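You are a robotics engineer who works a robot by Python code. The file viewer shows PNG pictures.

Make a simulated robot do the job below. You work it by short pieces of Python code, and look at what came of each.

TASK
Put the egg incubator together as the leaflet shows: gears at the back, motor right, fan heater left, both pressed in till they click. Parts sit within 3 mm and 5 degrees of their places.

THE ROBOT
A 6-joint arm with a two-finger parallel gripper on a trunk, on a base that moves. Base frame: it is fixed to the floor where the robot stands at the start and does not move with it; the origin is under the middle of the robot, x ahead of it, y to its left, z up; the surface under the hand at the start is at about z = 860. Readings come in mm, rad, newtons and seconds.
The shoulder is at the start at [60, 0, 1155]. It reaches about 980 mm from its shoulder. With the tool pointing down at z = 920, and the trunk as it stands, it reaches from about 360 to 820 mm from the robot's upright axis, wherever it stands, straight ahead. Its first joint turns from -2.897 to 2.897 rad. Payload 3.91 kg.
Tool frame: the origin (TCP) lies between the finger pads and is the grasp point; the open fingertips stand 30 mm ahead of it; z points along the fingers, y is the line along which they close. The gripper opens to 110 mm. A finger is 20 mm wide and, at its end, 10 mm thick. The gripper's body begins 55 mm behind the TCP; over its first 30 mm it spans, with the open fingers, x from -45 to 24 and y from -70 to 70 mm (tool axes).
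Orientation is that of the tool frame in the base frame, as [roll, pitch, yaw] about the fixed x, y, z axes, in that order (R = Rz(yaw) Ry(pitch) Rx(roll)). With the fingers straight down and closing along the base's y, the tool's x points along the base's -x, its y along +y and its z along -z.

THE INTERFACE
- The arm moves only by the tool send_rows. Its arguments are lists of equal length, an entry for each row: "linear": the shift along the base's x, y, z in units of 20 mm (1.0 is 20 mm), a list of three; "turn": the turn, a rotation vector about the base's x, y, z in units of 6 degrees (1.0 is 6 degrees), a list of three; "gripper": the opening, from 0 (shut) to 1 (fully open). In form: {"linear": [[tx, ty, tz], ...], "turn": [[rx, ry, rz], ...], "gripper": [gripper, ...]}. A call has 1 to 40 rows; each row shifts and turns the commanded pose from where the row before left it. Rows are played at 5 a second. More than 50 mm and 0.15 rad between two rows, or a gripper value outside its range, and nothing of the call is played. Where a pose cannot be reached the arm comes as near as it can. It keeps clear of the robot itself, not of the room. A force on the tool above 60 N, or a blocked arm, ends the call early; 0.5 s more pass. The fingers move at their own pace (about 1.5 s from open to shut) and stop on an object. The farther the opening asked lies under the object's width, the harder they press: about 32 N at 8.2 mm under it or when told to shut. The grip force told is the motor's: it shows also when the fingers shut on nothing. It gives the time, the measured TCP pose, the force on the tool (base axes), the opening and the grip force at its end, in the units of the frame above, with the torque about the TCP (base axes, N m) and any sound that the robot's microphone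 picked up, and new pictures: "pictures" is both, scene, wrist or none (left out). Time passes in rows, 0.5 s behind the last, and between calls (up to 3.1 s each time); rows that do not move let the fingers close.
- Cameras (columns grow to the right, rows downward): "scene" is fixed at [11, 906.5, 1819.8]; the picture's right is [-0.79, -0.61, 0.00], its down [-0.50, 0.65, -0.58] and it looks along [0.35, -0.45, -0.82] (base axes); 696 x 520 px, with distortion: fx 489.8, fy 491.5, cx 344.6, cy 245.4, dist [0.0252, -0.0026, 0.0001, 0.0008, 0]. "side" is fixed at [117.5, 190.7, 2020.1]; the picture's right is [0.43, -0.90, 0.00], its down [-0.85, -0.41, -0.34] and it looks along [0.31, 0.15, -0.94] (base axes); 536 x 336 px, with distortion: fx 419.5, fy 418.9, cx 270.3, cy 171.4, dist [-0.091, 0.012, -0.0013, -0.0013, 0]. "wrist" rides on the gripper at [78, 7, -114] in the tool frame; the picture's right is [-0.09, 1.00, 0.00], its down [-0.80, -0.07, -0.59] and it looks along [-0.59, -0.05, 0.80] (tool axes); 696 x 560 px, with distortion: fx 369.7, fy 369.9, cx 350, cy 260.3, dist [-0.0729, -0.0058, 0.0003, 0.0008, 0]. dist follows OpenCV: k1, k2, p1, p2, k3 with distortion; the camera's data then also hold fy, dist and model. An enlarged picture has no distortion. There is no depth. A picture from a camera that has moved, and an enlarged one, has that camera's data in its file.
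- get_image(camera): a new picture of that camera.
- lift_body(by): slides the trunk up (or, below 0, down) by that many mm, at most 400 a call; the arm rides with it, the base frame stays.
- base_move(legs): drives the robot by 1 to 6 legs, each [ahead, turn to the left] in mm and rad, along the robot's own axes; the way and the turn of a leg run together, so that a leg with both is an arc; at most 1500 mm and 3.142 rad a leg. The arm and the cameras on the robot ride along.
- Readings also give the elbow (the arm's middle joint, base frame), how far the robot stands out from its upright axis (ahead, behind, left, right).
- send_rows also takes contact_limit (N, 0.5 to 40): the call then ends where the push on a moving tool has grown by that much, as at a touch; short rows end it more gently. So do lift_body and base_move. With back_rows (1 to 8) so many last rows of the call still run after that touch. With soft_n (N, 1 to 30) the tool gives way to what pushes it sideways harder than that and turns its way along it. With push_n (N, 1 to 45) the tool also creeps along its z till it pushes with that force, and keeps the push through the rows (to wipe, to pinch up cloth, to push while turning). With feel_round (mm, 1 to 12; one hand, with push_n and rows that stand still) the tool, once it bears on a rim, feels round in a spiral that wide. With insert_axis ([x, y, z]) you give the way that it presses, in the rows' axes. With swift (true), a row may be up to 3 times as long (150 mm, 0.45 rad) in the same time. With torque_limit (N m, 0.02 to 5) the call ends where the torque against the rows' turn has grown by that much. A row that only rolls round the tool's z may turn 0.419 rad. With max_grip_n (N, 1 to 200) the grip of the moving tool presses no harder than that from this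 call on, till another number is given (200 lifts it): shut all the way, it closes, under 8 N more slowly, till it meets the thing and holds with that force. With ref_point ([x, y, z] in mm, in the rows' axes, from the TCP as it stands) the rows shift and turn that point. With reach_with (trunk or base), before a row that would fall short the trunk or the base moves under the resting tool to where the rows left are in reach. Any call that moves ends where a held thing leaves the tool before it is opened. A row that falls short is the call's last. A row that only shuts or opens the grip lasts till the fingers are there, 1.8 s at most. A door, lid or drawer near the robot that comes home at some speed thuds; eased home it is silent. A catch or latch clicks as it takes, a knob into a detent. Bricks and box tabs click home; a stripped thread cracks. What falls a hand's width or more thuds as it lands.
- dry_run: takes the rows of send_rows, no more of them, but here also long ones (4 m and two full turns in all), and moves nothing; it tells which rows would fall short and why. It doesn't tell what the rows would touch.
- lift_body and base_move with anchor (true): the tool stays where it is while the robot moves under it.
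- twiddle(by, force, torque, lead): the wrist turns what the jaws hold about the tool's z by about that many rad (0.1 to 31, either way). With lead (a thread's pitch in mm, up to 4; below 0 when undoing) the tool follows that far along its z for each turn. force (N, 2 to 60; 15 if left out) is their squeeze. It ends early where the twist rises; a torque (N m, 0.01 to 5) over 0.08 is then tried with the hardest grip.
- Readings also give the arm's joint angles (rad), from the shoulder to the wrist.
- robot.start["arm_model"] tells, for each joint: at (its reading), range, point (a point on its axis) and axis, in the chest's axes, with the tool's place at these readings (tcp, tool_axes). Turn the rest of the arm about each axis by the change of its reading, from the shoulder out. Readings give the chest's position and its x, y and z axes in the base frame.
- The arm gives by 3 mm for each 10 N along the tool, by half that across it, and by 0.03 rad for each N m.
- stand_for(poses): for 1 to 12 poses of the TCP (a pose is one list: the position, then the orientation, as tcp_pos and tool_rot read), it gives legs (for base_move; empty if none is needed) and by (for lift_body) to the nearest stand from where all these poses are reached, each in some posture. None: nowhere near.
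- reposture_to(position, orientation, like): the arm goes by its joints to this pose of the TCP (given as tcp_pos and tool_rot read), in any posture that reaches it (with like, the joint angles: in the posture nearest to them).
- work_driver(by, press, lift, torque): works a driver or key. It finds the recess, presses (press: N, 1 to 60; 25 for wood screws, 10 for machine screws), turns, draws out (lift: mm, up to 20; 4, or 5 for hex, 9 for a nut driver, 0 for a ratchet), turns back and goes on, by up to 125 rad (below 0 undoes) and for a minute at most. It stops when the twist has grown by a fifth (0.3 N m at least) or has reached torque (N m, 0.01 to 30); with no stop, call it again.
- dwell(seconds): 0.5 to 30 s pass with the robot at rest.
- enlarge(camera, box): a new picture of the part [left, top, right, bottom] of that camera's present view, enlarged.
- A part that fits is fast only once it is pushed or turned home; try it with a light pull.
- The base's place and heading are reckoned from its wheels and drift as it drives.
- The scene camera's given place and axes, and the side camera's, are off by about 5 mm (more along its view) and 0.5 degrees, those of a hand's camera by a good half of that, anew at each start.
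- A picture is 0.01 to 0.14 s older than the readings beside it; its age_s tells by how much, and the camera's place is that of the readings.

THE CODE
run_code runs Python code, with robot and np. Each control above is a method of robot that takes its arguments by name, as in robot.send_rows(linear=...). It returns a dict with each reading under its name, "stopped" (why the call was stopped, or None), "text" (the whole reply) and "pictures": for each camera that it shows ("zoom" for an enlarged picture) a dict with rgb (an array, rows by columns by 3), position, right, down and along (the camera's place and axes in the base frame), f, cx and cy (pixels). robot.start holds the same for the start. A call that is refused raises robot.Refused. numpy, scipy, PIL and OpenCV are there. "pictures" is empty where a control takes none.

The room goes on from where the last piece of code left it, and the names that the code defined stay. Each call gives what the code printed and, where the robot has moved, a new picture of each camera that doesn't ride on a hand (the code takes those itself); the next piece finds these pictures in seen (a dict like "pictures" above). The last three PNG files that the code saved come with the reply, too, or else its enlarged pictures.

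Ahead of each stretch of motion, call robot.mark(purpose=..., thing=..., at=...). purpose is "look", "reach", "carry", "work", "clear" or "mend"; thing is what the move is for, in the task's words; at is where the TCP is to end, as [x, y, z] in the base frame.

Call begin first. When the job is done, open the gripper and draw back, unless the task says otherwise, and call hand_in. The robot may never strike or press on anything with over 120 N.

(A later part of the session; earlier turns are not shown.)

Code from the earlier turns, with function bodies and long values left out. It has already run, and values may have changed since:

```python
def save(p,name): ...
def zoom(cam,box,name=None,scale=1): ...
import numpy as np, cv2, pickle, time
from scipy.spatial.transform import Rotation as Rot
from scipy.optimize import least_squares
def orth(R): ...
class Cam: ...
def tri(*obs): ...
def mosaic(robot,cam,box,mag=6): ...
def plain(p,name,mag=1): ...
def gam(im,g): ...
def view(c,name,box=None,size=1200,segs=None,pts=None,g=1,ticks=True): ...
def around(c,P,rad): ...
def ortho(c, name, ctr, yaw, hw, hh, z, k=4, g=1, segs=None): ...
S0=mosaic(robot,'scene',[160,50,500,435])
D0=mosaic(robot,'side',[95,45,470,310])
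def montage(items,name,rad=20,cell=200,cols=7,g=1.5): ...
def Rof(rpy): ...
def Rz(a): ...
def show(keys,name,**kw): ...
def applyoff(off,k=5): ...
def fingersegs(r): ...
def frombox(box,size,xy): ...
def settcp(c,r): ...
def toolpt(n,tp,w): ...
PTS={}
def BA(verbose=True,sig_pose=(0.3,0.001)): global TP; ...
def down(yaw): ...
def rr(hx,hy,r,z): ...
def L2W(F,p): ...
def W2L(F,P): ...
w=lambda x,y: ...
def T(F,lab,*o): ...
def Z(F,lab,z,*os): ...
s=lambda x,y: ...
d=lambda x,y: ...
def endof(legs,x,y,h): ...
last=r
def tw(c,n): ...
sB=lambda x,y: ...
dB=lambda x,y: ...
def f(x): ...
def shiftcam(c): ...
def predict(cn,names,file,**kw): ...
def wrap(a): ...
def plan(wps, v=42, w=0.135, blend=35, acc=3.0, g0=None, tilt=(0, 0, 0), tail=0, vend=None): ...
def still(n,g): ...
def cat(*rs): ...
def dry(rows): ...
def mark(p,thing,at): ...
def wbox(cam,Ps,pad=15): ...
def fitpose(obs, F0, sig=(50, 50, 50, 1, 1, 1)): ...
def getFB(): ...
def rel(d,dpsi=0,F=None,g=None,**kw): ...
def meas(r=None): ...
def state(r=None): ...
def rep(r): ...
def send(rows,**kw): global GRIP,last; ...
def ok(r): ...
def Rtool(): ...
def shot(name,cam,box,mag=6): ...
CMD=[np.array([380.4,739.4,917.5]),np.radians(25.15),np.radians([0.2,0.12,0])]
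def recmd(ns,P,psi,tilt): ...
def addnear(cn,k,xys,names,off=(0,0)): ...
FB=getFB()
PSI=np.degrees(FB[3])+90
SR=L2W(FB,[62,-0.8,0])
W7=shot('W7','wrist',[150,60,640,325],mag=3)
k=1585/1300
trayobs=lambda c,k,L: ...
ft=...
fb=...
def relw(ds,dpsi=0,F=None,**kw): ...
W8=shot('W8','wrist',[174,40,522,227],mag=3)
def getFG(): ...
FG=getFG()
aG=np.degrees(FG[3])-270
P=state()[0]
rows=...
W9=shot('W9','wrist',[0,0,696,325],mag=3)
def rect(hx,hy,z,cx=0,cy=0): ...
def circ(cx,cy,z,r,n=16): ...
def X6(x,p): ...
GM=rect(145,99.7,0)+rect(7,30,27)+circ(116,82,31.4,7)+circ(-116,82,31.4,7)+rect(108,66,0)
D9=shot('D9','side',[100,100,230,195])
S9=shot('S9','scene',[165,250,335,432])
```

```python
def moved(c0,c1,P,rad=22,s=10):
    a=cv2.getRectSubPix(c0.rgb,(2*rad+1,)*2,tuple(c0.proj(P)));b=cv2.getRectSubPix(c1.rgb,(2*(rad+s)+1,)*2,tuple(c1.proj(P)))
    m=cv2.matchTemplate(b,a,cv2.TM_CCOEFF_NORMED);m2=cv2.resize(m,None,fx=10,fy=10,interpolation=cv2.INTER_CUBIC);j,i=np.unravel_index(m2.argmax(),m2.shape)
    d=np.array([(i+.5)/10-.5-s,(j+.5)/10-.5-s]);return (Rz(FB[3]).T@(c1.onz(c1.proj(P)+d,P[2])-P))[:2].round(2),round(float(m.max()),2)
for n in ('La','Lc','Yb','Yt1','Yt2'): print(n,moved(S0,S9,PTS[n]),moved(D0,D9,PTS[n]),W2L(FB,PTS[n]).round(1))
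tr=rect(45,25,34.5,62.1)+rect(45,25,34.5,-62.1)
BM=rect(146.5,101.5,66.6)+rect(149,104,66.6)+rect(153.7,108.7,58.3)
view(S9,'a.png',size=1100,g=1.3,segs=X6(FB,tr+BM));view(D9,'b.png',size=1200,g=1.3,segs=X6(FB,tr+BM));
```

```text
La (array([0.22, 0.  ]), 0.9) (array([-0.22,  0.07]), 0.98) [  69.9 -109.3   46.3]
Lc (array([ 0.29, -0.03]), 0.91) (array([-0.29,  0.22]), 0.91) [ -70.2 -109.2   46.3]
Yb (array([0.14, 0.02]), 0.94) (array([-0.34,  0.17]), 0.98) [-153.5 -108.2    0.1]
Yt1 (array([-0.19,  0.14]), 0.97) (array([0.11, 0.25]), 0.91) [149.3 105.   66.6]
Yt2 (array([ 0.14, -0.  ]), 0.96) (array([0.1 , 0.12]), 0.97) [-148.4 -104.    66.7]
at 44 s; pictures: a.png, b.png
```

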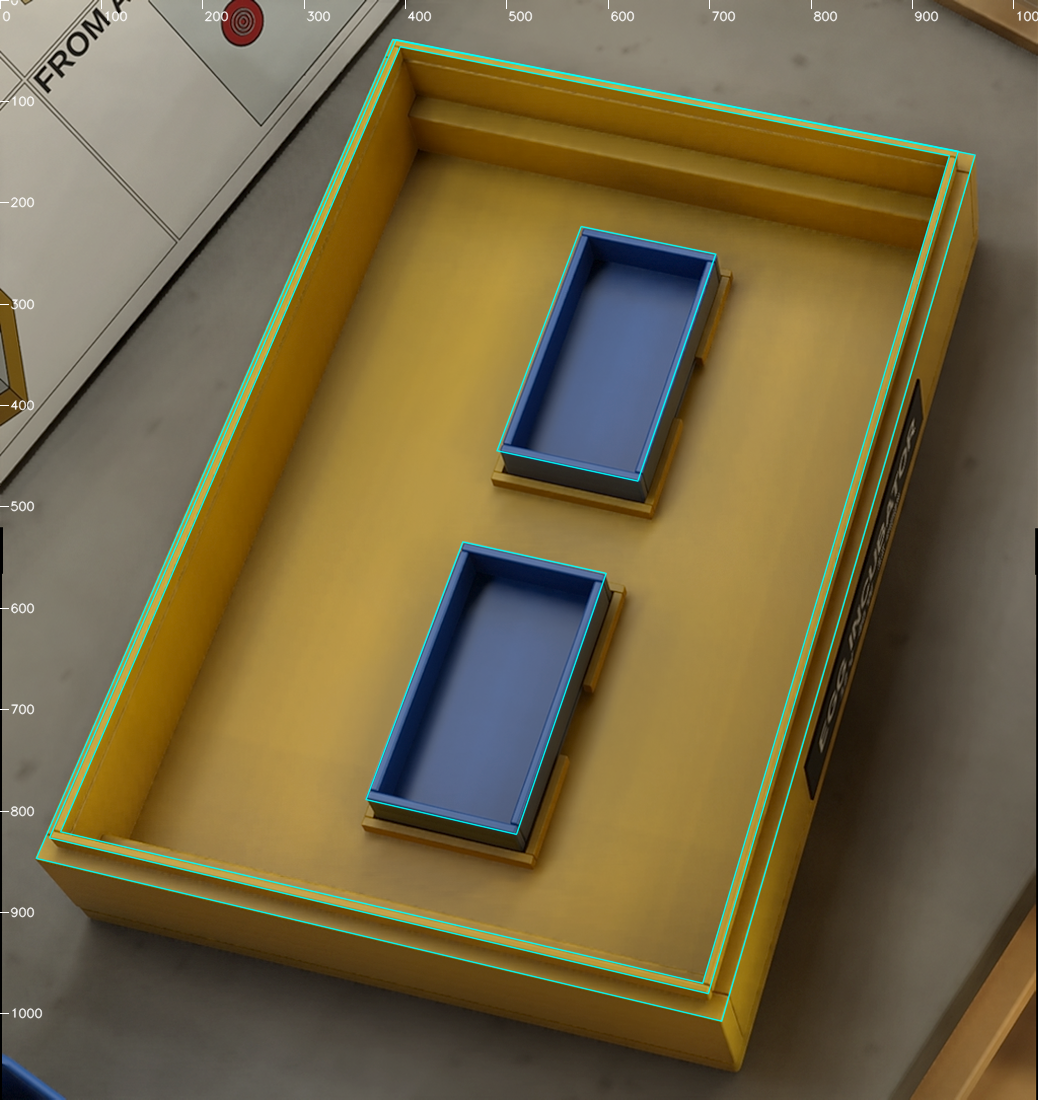

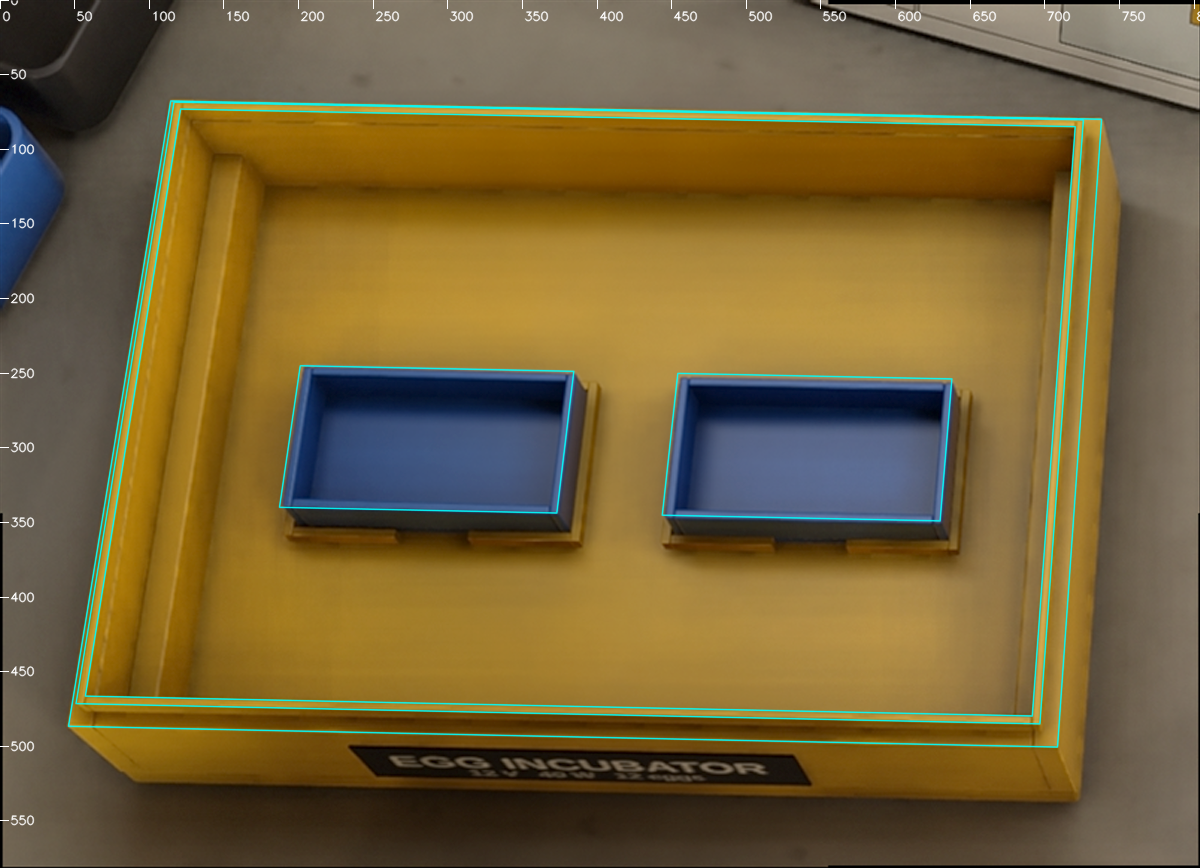

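```python
ok(send(cat(plan([(FG[0]-0.5,FG[1],904.5,aG-0.1,26)],v=18,acc=2,tilt=CMD[2]),still(1,26),still(1,0)),max_grip_n=200))
assert 9<last['gripper_width']<16
P=state()[0]
rows=plan([(P[0],P[1],985,np.degrees(CMD[1])),(P[0],P[1],1035),(505,300,1040),(FB[0]-0.3,FB[1]-0.8,1025,PSI-0.15),(FB[0]-0.3,FB[1]-0.8,971)],blend=[0,25,100,35],tilt=np.radians([.2,.1,0]),w=0.125,v=36);dry(rows)
mark('carry','grid',[FB[0],FB[1],933])
ok(send(rows))
W10=shot('W10','wrist',[0,0,696,325],mag=3);S10=shot('S10','scene',[165,250,335,432]);D10=shot('D10','side',[100,100,230,195])
FGh=[CMD[0][0],CMD[0][1],CMD[0][2]-33.4,CMD[1]-np.pi/2]
view(W10,'a.png',size=1500,g=1.3);view(S10,'b.png',size=1300,g=1.3);view(D10,'c.png',size=1200,g=1.3);print(W10.rgb.shape,S10.rgb.shape,D10.rgb.shape)
```

```text
t 45.5 CMD [636.4  39.4 904.5] -173.92 [0.1  0.05] | read-cmd [ 2.6  0.4 -0.4] 0.22 [0.09 0.14] | F [-0.1, -0.2, -0.9] M [-0.07, -0.06, 0.0] w 13.7 gf 31.5 stop None q [0.564, 1.079, 0.0, 1.162, 0.002, 0.904, 2.557] chest z 1154.7
   >> mean force: [-0.37, 0.01, -0.35]
36 rows: every row is in reach
t 53.2 CMD [408.  682.9 971. ] 25.27 [0.2 0.1] | read-cmd [ 0.5  1.  -0.6] 0.09 [-0.23 -0.24] | F [0.7, 0.0, -3.4] M [0.02, 0.04, -0.01] w 13.7 gf 31.8 stop None q [-0.632, 0.616, 0.0, 1.923, -0.003, 0.6, 0.284] chest z 1154.7
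cam read-cmd [0.3 0.8 0.2] [-0.23 -0.17 -0.05]
(1189, 2519, 3) (1085, 1024, 3) (582, 804, 3)
at 53 s; pictures: scene, side, a.png, b.png, c.png
```

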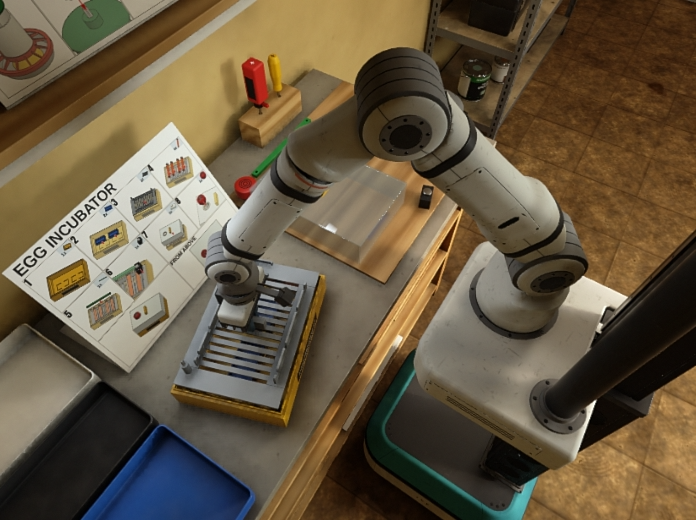

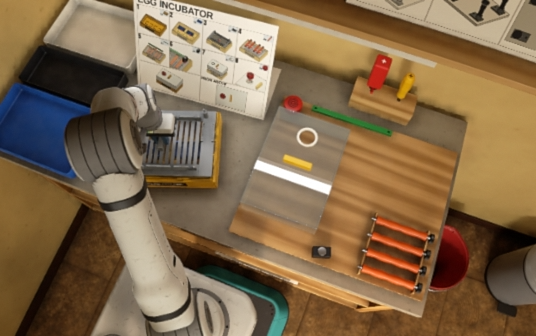

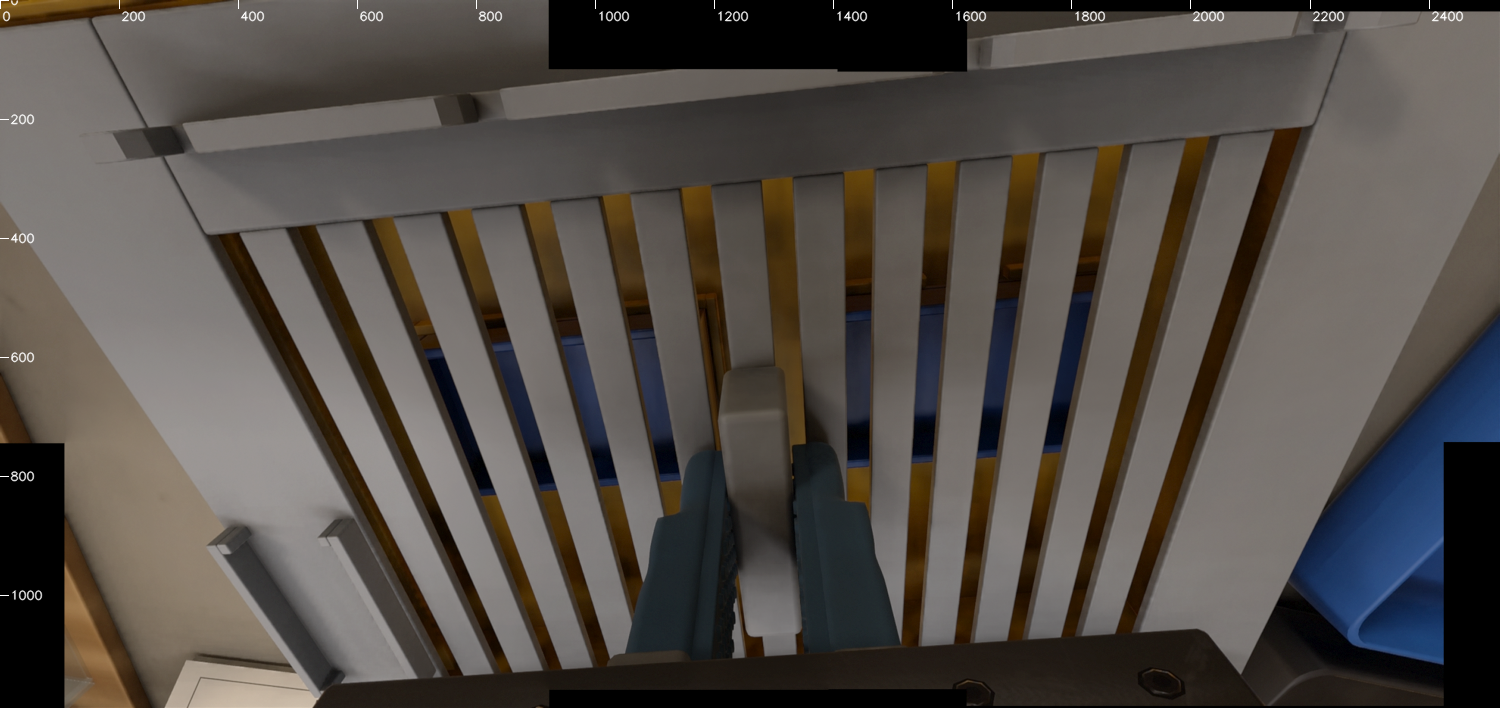

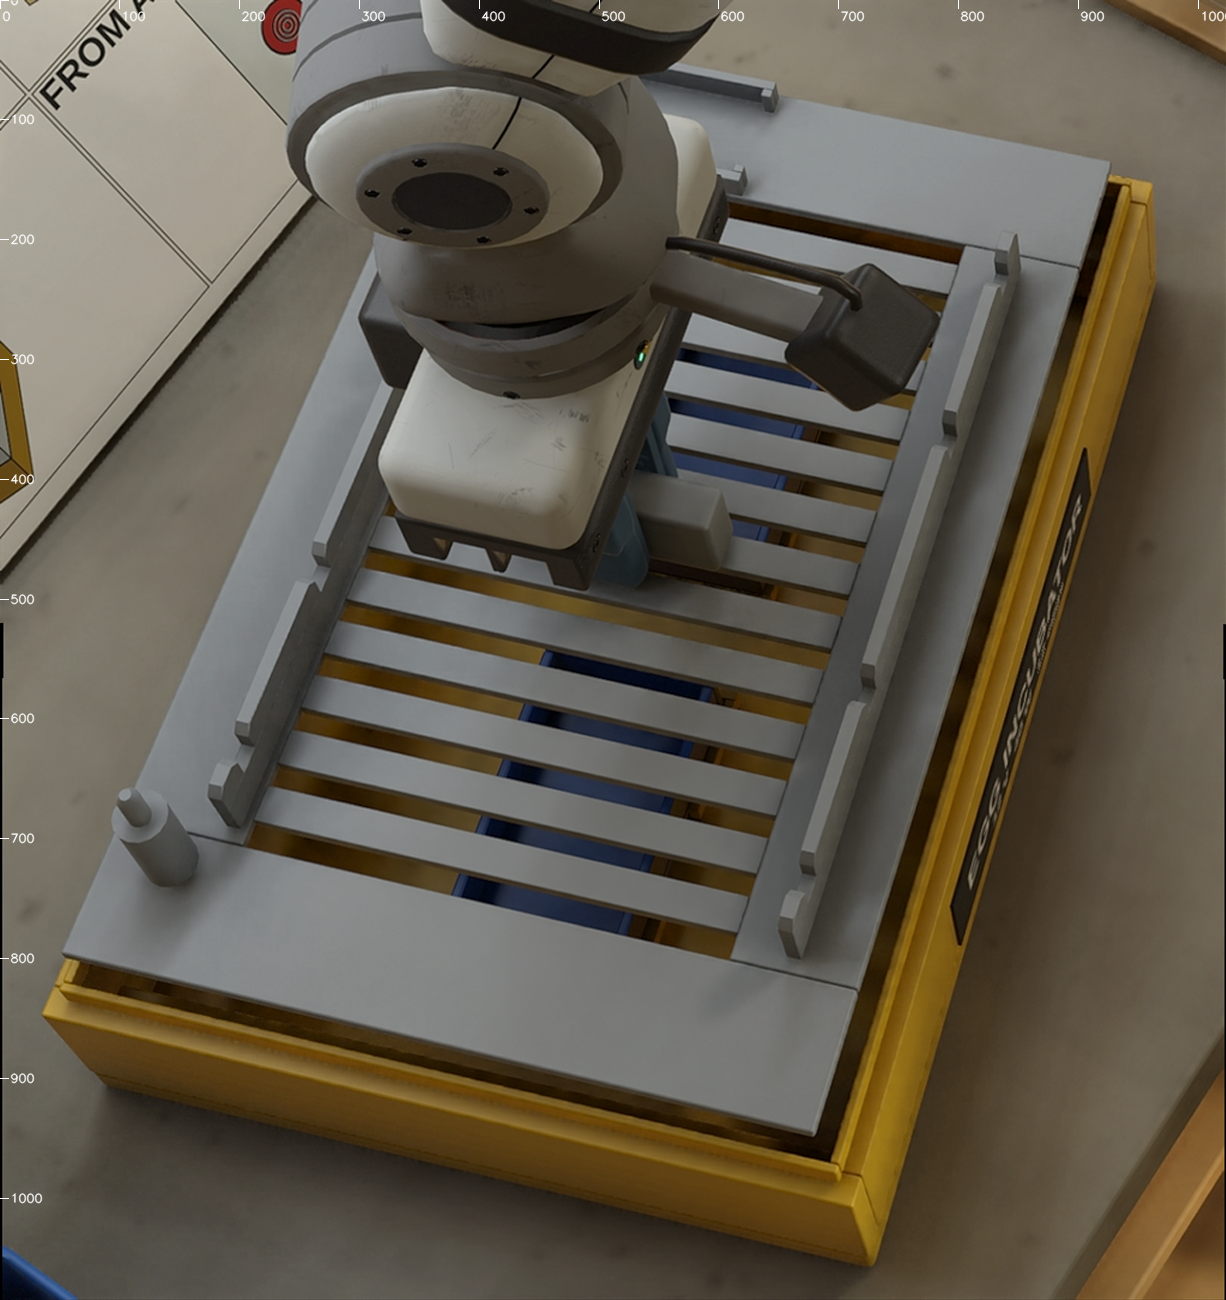

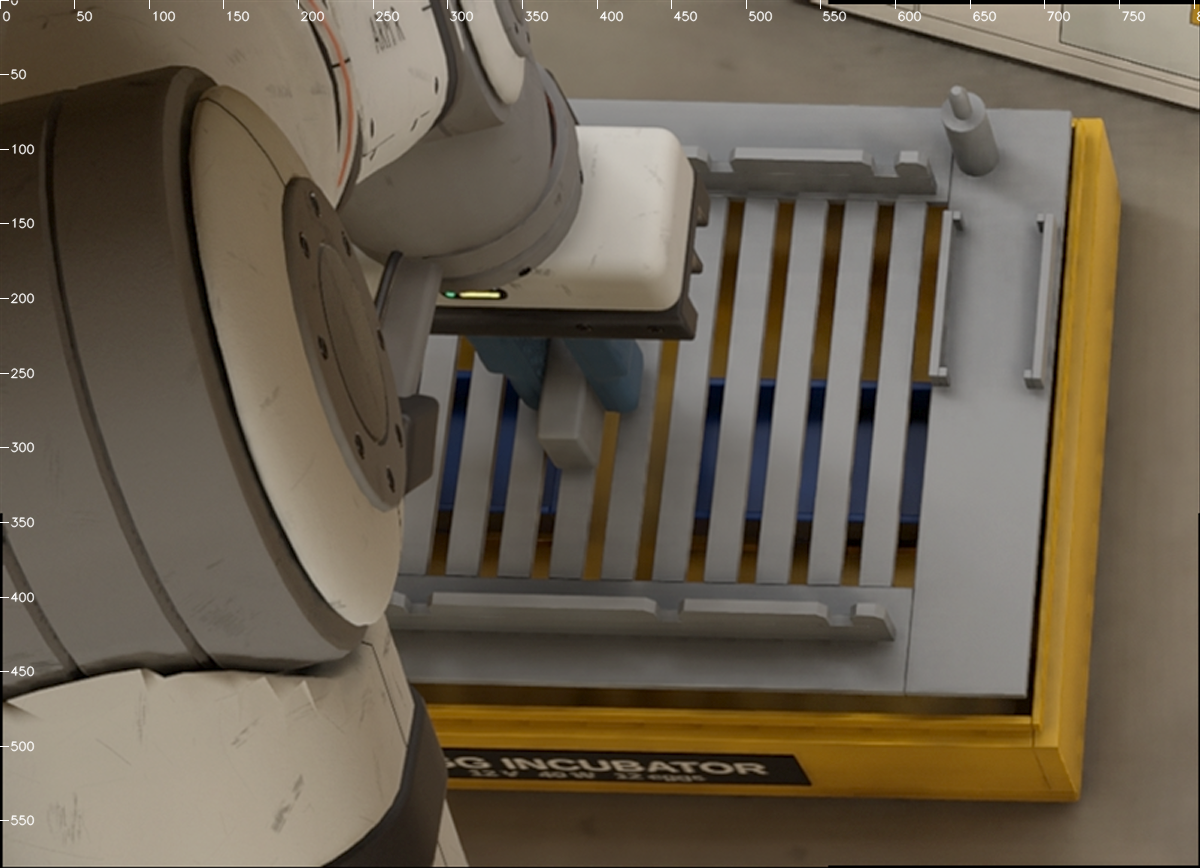

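```python
ks,kd,kw=1085/1300,804/1200,2519/1500
def ob(c,k,L): return [(c,p,np.array(xy)*k) for p,xy in L]
oS=ob(S10,ks,[((145,-99.7,0),(1110,161)),((-145,-99.7,0),(812,1132)),((-145,99.7,0),(62,952)),((108.2,-99.7,0),(1078,268)),((-108.2,-99.7,0),(856,989)),((-108.2,-66.3,0),(731,960)),((-108.2,66.3,0),(246,844)),((108.2,-66.3,0),(965,245)),((-116.3,82,45.4),(126,794))])
oD=ob(D10,kd,[((145,-99.7,0),(1025,695)),((145,99.7,0),(1070,111)),((108.2,-99.7,0),(905,692)),((108.2,-66.3,0),(913,588)),((116.3,82,45.4),(957,92))])
oW=ob(W10,kw,[((108.2,-66.3,0),(206,234)),((-108.2,-66.3,0),(1315,125)),((108.2,-99.7,0),(90,18)),((112.9,2.9,8.8),(328,537))])
f1=fitpose(oS+oD,FGh);print(W2L(FB,f1[:3]),np.degrees(f1[3]-FB[3]))
f2=fitpose(oW,FGh,sig=(50,50,50,1,.005,.005));print(W2L(FB,f2[:3]),np.degrees(f2[3]-FB[3]))
print('led',S10.proj(tw(S10,'t_led'))/ks,D10.proj(tw(D10,'t_led'))/kd,'Y6',W10.proj(PTS['Y6'])/kw)
```

```text
fit [410.14 682.98 937.07] [-64.8    0.16   0.14] res [ 0.9  0.4  0.8  0.1 -0.2  0.4  0.4 -0.6  0.6  0.2 -0.2 -0.2 -3.5  1.4  1.4 -0.5 -0.1  0.3  0.5 -0.3  0.7  0.3  0.3 -0.4  1.1  0.8  0.3 -0.5]
[ 1.447  1.405 79.173] -0.219019399064807
fit [409.23 683.8  936.42] [-64.96  -0.35   1.02] res [ 0.6 -2.5 -0.  -0.2  0.2  1.1 -1.1  1.8]
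[ 0.31   0.928 78.515] -0.3796085427096901
led [642.755 357.219] [447.567 295.008] Y6 [711.511 299.107]
at 53 s; pictures: none, as the robot has not moved
```

```python
P,psi,t=state();d=Rz(FB[3])@[-1.4,-1.25,0];a=np.degrees(psi)+0.26
rows=plan([(P[0]+d[0],P[1]+d[1],P[2]-4,a),(P[0]+d[0],P[1]+d[1],P[2]-38.5,a)],v=4.5,acc=2,blend=1,tilt=np.radians([.1,0,0]))
send(cat(rows,still(3,0)),contact_limit=9)
S11=shot('S11','scene',[165,250,335,432]);D11=shot('D11','side',[130,100,230,195])
view(S11,'a.png',size=1300,g=1.3);view(D11,'b.png',size=900,g=1.3);print(S11.rgb.shape,D11.rgb.shape)
```

```text
t 55.8 CMD [406.2 683.6 932.5] 25.53 [0.1 0. ] | read-cmd [ 1.1  1.  11.2] -0.06 [2.26 1.12] | F [0.2, -1.7, 2.0] M [0.49, 0.32, 0.05] w 14.2 gf 32.4 stop stopped in row 10: the force on the tool changed by as much as was asked; the commanded pose now lies on the row's line, as far along as the tool got q [-0.616, 0.667, 0.0, 1.934, 0.087, 0.529, 0.188] chest z 1154.6
   >> stopped in row 10: the force on the tool changed by as much as was asked; the commanded pose now lies on the row's line, as far along as the tool got
!! STOPPED: commanded pose is reset from the reading where it differs
(1085, 1024, 3) (578, 618, 3)
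at 56 s; pictures: scene, side, a.png, b.png
```

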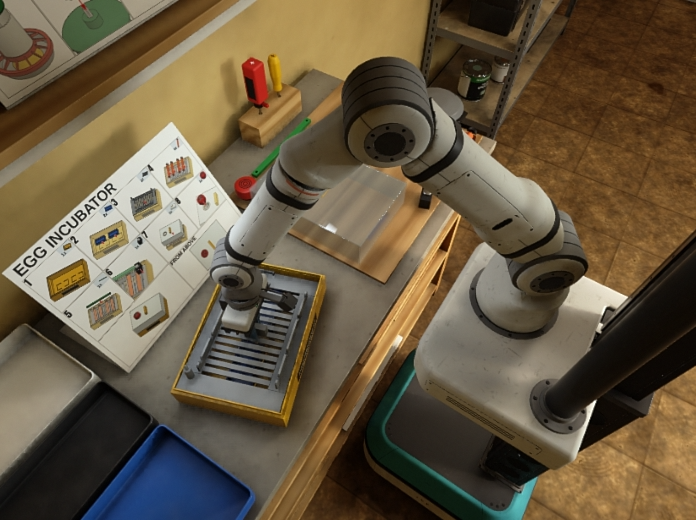

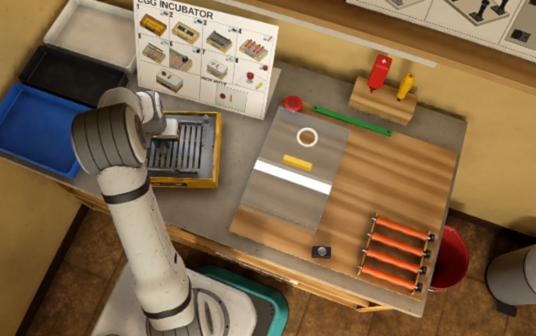

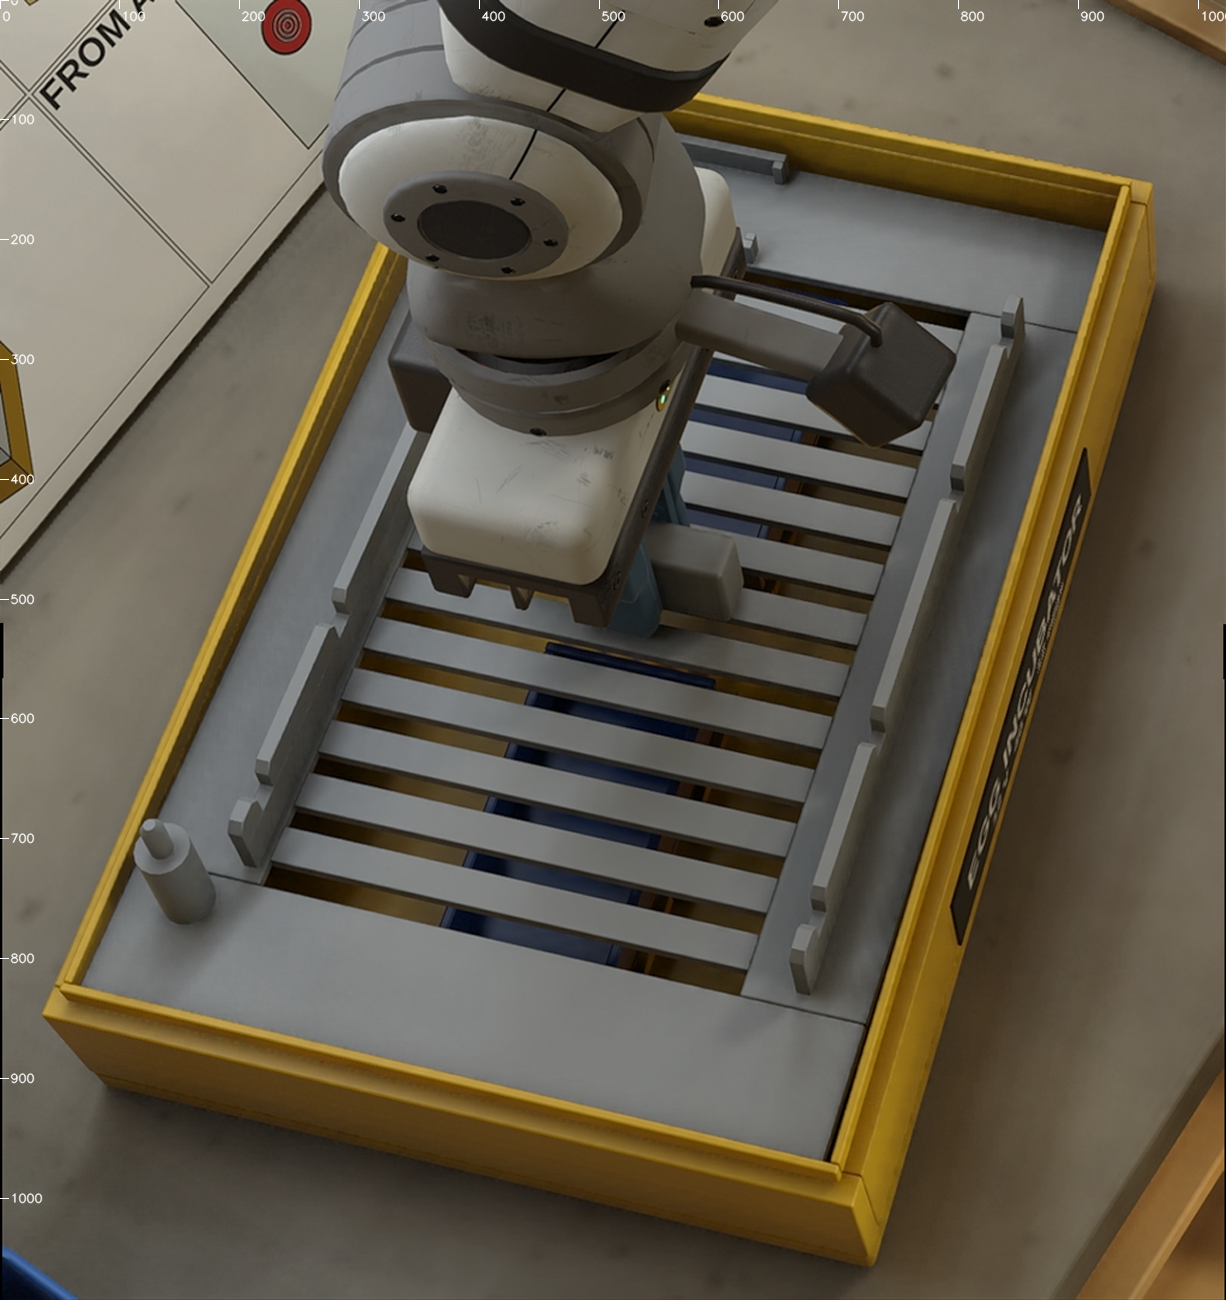

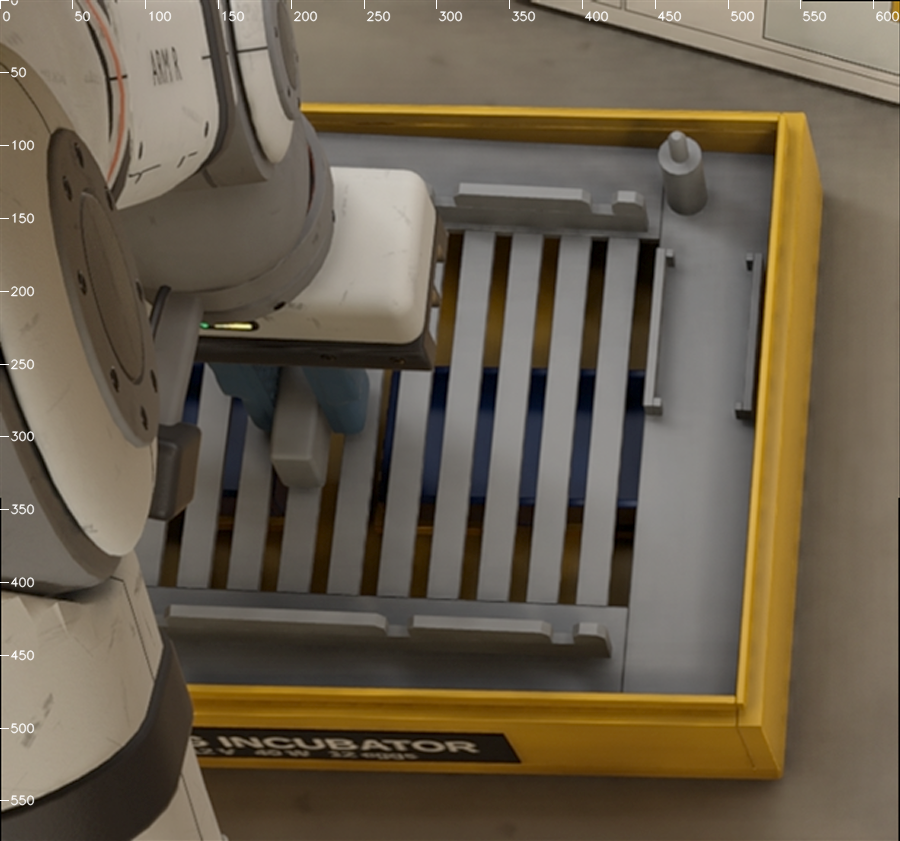

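```python
kd=618/900
oS=ob(S11,ks,[((-108.2,-99.7,0),(863,1025)),((-108.2,-66.3,0),(740,995)),((-108.2,65,0),(260,884)),((108.2,-66.3,0),(967,310)),((-116.3,82,45.4),(149,825))])
oD=ob(D11,kd,[((108.2,-66.3,0),(629,607)),((116.3,82,45.4),(676,135)),((108.2,65,0),(661,238))])
f1=fitpose(oS+oD,FGh);print(W2L(FB,f1[:3]),np.degrees(f1[3]-FB[3]))
print(W2L(FB,X6(f1,[(-145,-99.7,-5),(-145,99.7,-5),(145,-99.7,-5),(145,99.7,-5),(145,0,9)])))
for n in ('La','Lc','Yb','Yt2'): print(n,moved(S0,S11,PTS[n]))
W11=shot('W11','wrist',[464,0,696,325],mag=3);view(W11,'a.png',size=800,g=1.6)
view(D0,'b.png',around(D0,L2W(FB,[-146,85,58]),30),size=700,g=1.2);
```

```text
fit [409.29 685.73 910.08] [-64.45   3.7    1.1 ] res [ 0.3 -0.2 -0.7  0.8  0.5  0.7  1.4  0.5 -0.3 -0.7  1.1 -0.8  0.5 -1.4 -0.8  0.2]
[-1.399  1.811 52.177] 0.13020151457795776
[[-146.218  -98.211   55.797]
 [-146.602  101.177   57.891]
 [ 143.137  -97.452   36.487]
 [ 142.754  101.936   38.58 ]
 [ 143.878    2.097   51.502]]
La (array([0.2 , 0.07]), 0.78)
Lc (array([ 0.2 , -0.06]), 0.94)
Yb (array([0.39, 0.  ]), 0.96)
Yt2 (array([ 0.09, -0.08]), 0.82)
cam read-cmd [ 2.3 -4.   0.5] [ 2.39  1.05 -0.16]
at 56 s; pictures: a.png, b.png
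```

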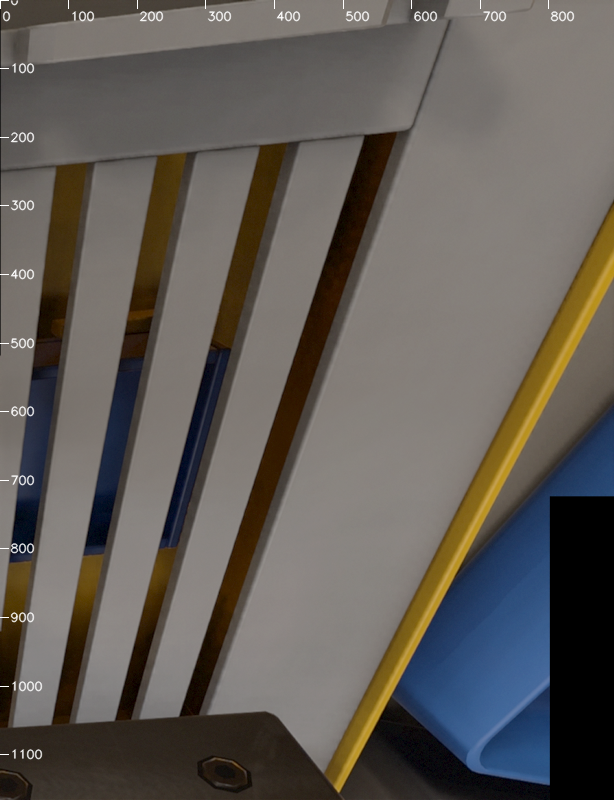

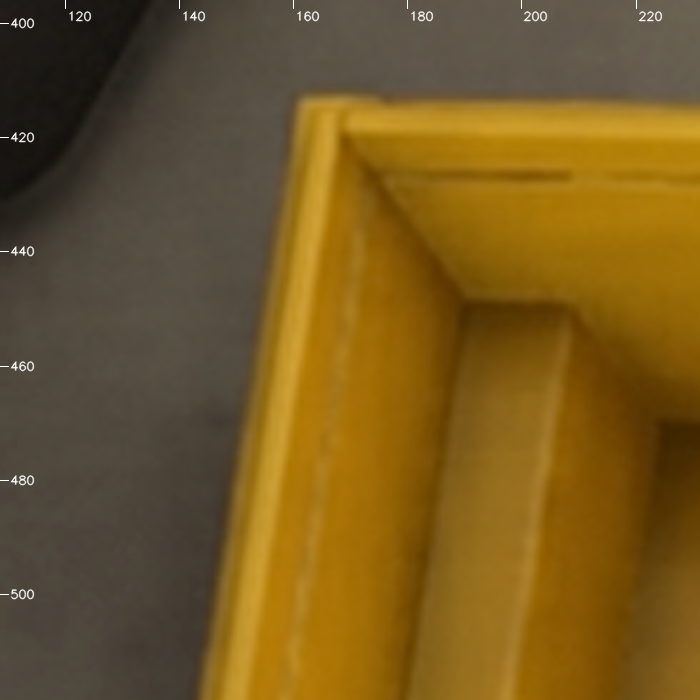

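```python
mark('mend','grid',CMD[0]+[0,0,10])
send(cat(relw([[0.9,-0.5,10]],0,v=3),still(3,0)))
S12=shot('S12','scene',[165,250,335,432]);D12=shot('D12','side',[130,100,230,195])
gpS=[(-108.2,-99.7,0),(-108.2,-66.3,0),(-108.2,65,0),(108.2,-66.3,0),(-116.3,82,45.4)];gpD=[(108.2,-66.3,0),(116.3,82,45.4),(108.2,65,0),(112.9,2.9,8.8),(108.2,-99.7,0)]
def track(c0,f0,c1,f1,ps,rad=9,s=12):
    out=[]
    for p in ps:
        a=cv2.getRectSubPix(c0.rgb,(2*rad+1,)*2,tuple(c0.proj(X6(f0,p))));u=c1.proj(X6(f1,p));b=cv2.getRectSubPix(c1.rgb,(2*(rad+s)+1,)*2,tuple(u))
        m=cv2.matchTemplate(b,a,cv2.TM_CCOEFF_NORMED);m2=cv2.resize(m,None,fx=10,fy=10,interpolation=cv2.INTER_CUBIC);j,i=np.unravel_index(m2.argmax(),m2.shape)
        if m.max()>0.75: out.append((c1,p,u+[(i+.5)/10-.5-s,(j+.5)/10-.5-s]))
    return out
f10=np.r_[410.14,682.98,937.07,np.radians([-64.8,.16,.14])]
gpS+=[(x,y,20) for x,y in ((-90,70.5),(-38,70.5),(-90,-81),(-38,-81),(38,-81),(90,-81))]+[(139.8,2.9,6)];gpD+=[(x,y,20) for x,y in ((90,70.5),(38,-81),(90,-81))]
def gridpose(S,D):
    g=[CMD[0][0]+2,CMD[0][1],CMD[0][2]-33.9,FB[3]];o=track(S10,f10,S,g,gpS)+track(D10,f10,D,g,gpD);f=fitpose(o,g)
    print(len(o),W2L(FB,f[:3]),np.degrees(f[3]-FB[3]));print(W2L(FB,X6(f,[(-145,-99.7,-5),(-145,99.7,-5),(145,-99.7,-5),(145,99.7,-5)])).round(1));return f
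f12=gridpose(S12,D12)
W12=shot('W12','wrist',[0,0,696,325],mag=2);view(W12,'a.png',size=1300,g=1.6);
```

```text
t 57.4 CMD [406.2 682.6 953.7] 25.53 [0.1 0. ] | read-cmd [ 2.  -0.8 -1.3] -0.23 [1.38 0.57] | F [0.0, -0.2, -3.0] M [-0.02, 0.0, 0.0] w 13.4 gf 32.4 stop None q [-0.623, 0.649, 0.0, 1.932, 0.051, 0.552, 0.229] chest z 1154.7
   >> mean force: [-0.08, -0.32, -2.45]
fit [409.86 684.02 917.5 ] [-64.57   1.65   0.55] res [  2.1   0.2   0.1  -0.2  -0.    0.2  -1.9  -0.7   0.5   0.1  -0.    0.3  -0.   -0.4  -0.3   0.   -1.1  -0.1  -1.5  -0.5  -1.7  -0.6   2.2  -0.8   1.   -1.2
   1.7  -0.8 -11.2  10.    1.3  -1.    2.6  -0.1   1.9  -0.8]
18 [ 0.389  1.591 59.604] 0.00954373989168389
[[-144.7  -98.1   58.6]
 [-144.7  101.3   59.3]
 [ 145.2  -98.1   49.9]
 [ 145.2  101.3   50.6]]
cam read-cmd [ 2.5 -1.6 -2.8] [ 1.41  0.6  -0.22]
at 57 s; pictures: scene, side, a.png
```

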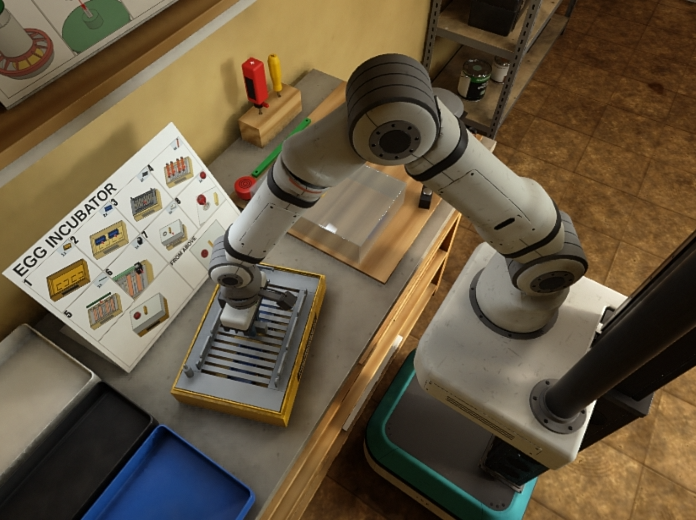

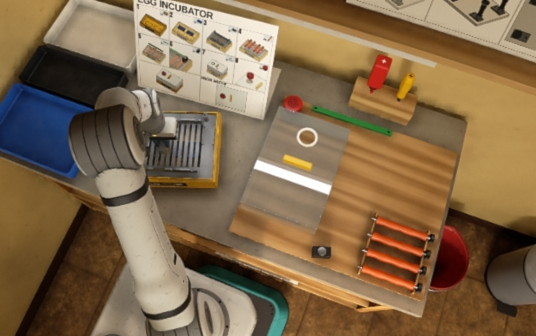

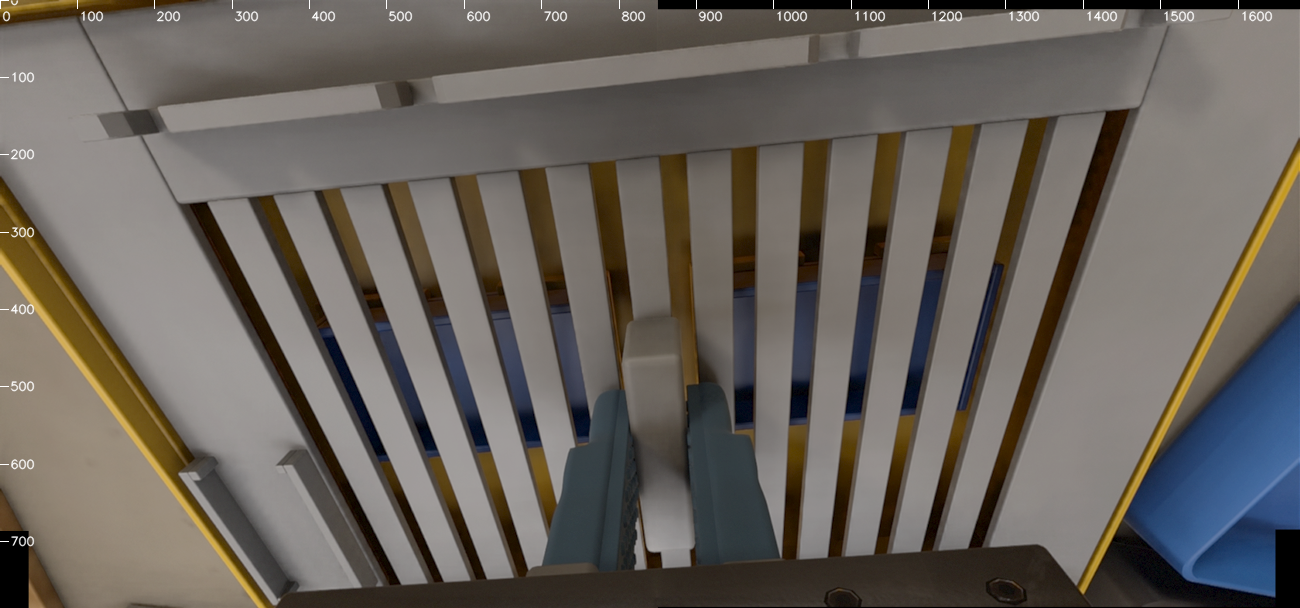

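```python
def fitpose(obs,F0,sig=(50,50,50,1,1,1),quiet=False):
    F0=np.r_[F0,np.zeros(6-len(F0))]
    def f(x): return np.r_[np.concatenate([c.proj(X6(x,p))-uv for c,p,uv in obs]),(x-F0)/sig]
    s=least_squares(f,F0,x_scale=[1,1,1,.01,.01,.01]);s=least_squares(f,s.x,x_scale=[1,1,1,.01,.01,.01],loss='cauchy',f_scale=1.5)
    r=np.abs(s.fun[:-6]);print('fit',s.x[:3].round(2),np.degrees(s.x[3:]).round(2),'res med %.1f max %.1f'%(np.median(r),r.max()));return s.x
f12=gridpose(S12,D12)
z=CMD[0][2];CMD[0][2]=944;gridpose(S11,D11);CMD[0][2]=z
```

```text
fit [409.04 684.24 918.76] [-64.71   1.72   0.88] res med 0.2 max 13.5
18 [-0.167  0.95  60.856] -0.12534417450483862
[[-145.5  -98.4   60.8]
 [-145.   101.    60.6]
 [ 144.4  -99.1   51.1]
 [ 144.8  100.3   50.9]]
fit [408.53 685.47 909.79] [-64.58   3.48   1.7 ] res med 0.2 max 0.6
14 [-1.494  1.01  51.891] -0.004037037336221999
[[-146.5  -98.7   56.8]
 [-146.5  100.7   56.6]
 [ 142.8  -98.7   37.2]
 [ 142.8  100.7   37. ]]
at 57 s; pictures: none, as the robot has not moved
```

```python
CMD[2]=np.radians([0.1+1.55,0.7,0]);CMD[0]+=Rz(FB[3])@[0,0.9,0];CMD[0][2]=953.0
mark('carry','grid',[CMD[0][0],CMD[0][1],932.5])
send(cat(relw([[-0.45,-0.9,-3]],0.12,v=1.2,tilt=np.radians([0,-0.1,0])),still(2,0)),contact_limit=4)
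S12=shot('S12','scene',[165,250,335,432]);D12=shot('D12','side',[130,100,230,195]);f12=gridpose(S12,D12)
```

```text
t 59.0 CMD [406. 683. 950.] 25.65 [ 0.  -0.1] | read-cmd [ 0.5  1.2 -0.8] -0.23 [ 0.01 -0.27] | F [0.5, -0.1, -3.8] M [0.02, 0.0, 0.01] w 13.4 gf 32.4 stop None q [-0.637, 0.656, 0.0, 1.93, -0.005, 0.546, 0.288] chest z 1154.7
   >> mean force: [0.19, 0.57, -2.33]
fit [408.58 683.92 914.98] [-64.59   0.38  -0.1 ] res med 0.1 max 12.7
17 [-0.072  0.391 57.08 ] -0.013120247719074237
[[-145.1  -99.3   52.4]
 [-145.1  100.1   53.3]
 [ 144.9  -99.3   50.9]
 [ 144.9  100.1   51.8]]
at 59 s; pictures: scene, side, 293_zoom.png, 294_zoom.png, 295_zoom.png
```

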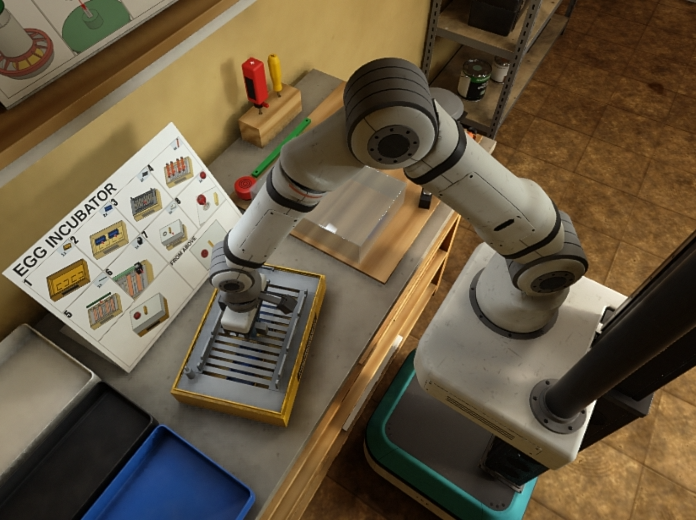

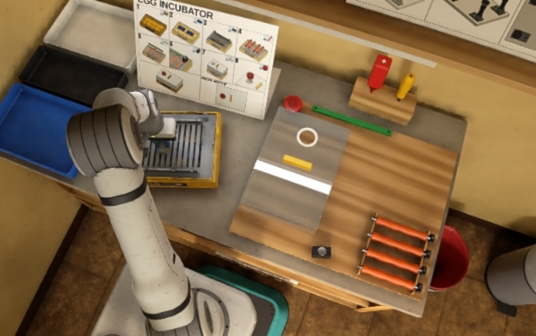

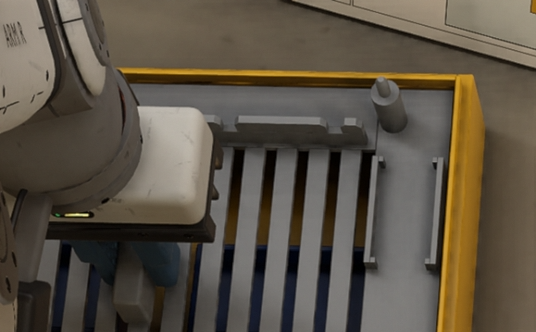

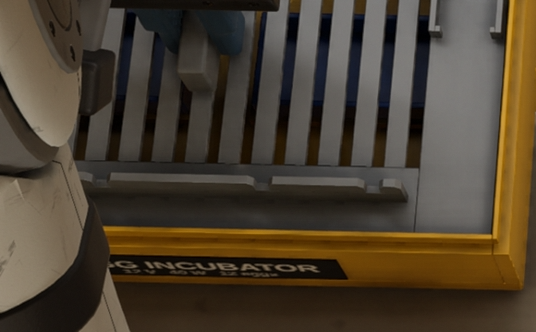

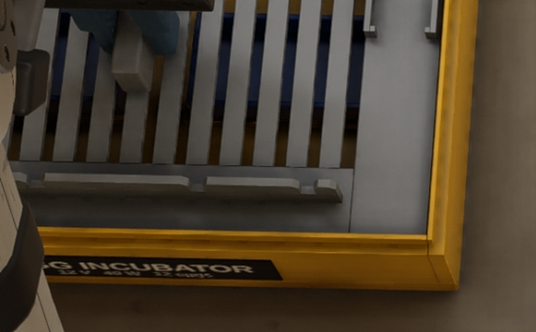

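```python
send(cat(relw([[0.25,-0.2,-17]],0,v=4),still(3,0)),contact_limit=10)
S12=shot('S12','scene',[165,250,335,432]);D12=shot('D12','side',[130,100,230,195]);f12=gridpose(S12,D12)
view(S12,'a.png',size=500,g=1.3);
```

```text
t 61.0 CMD [405.9 682.7 933. ] 25.65 [ 0.  -0.1] | read-cmd [ 0.5  0.2 -0.1] -0.23 [ 0.01 -0.27] | F [0.2, -0.4, -2.6] M [0.0, 0.02, 0.01] w 13.4 gf 32.1 stop None q [-0.637, 0.689, 0.0, 1.932, -0.007, 0.513, 0.288] chest z 1154.7
   >> mean force: [-0.27, 0.19, -2.61]
fit [408.   683.29 898.54] [-64.63   0.31  -0.02] res med 0.2 max 0.5
16 [ 0.243 -0.396 40.642] -0.05053039187474893
[[-144.9 -100.    36.1]
 [-144.7   99.4   36.6]
 [ 145.1 -100.2   34.7]
 [ 145.3   99.2   35.2]]
at 61 s; pictures: scene, side, a.png
```

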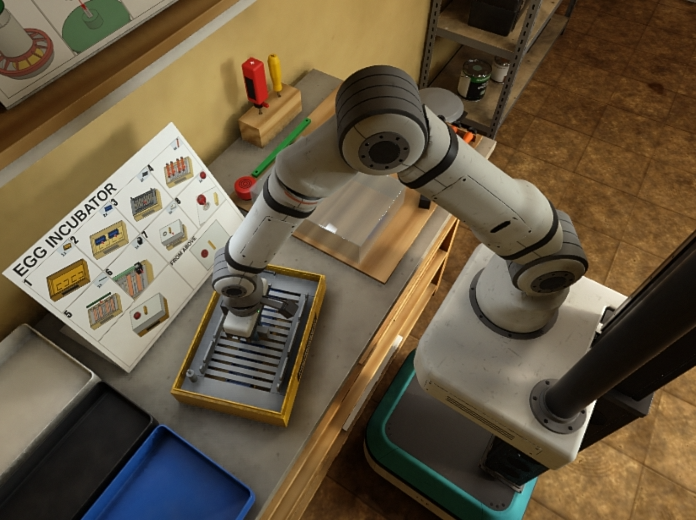

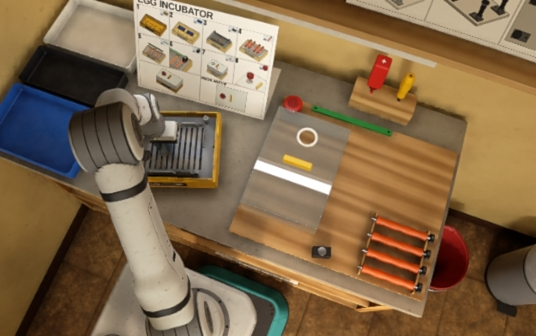

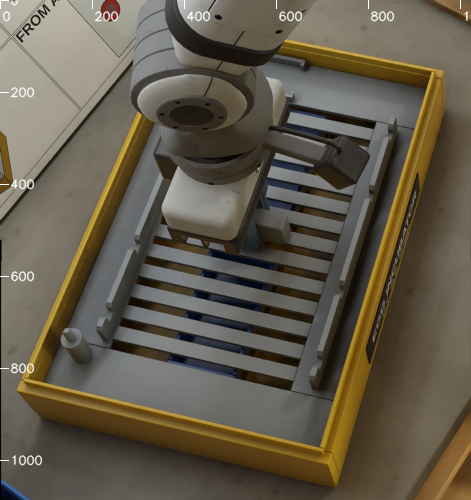

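```python
send(cat(relw([[0,0.1,-1.8]],0,v=2,acc=1),still(3,0)))
```

```text
t 62.1 CMD [406.  682.7 931.2] 25.65 [ 0.  -0.1] | read-cmd [-0.4  0.2  1.1] -0.29 [ 0.04 -0.2 ] | F [-1.1, -0.1, 1.7] M [0.09, 0.2, 0.03] w 13.4 gf 31.9 stop None q [-0.635, 0.691, 0.0, 1.93, -0.005, 0.517, 0.286] chest z 1154.7
   >> mean force: [-0.25, -0.19, 0.63]
at 62 s; pictures: scene, side
```

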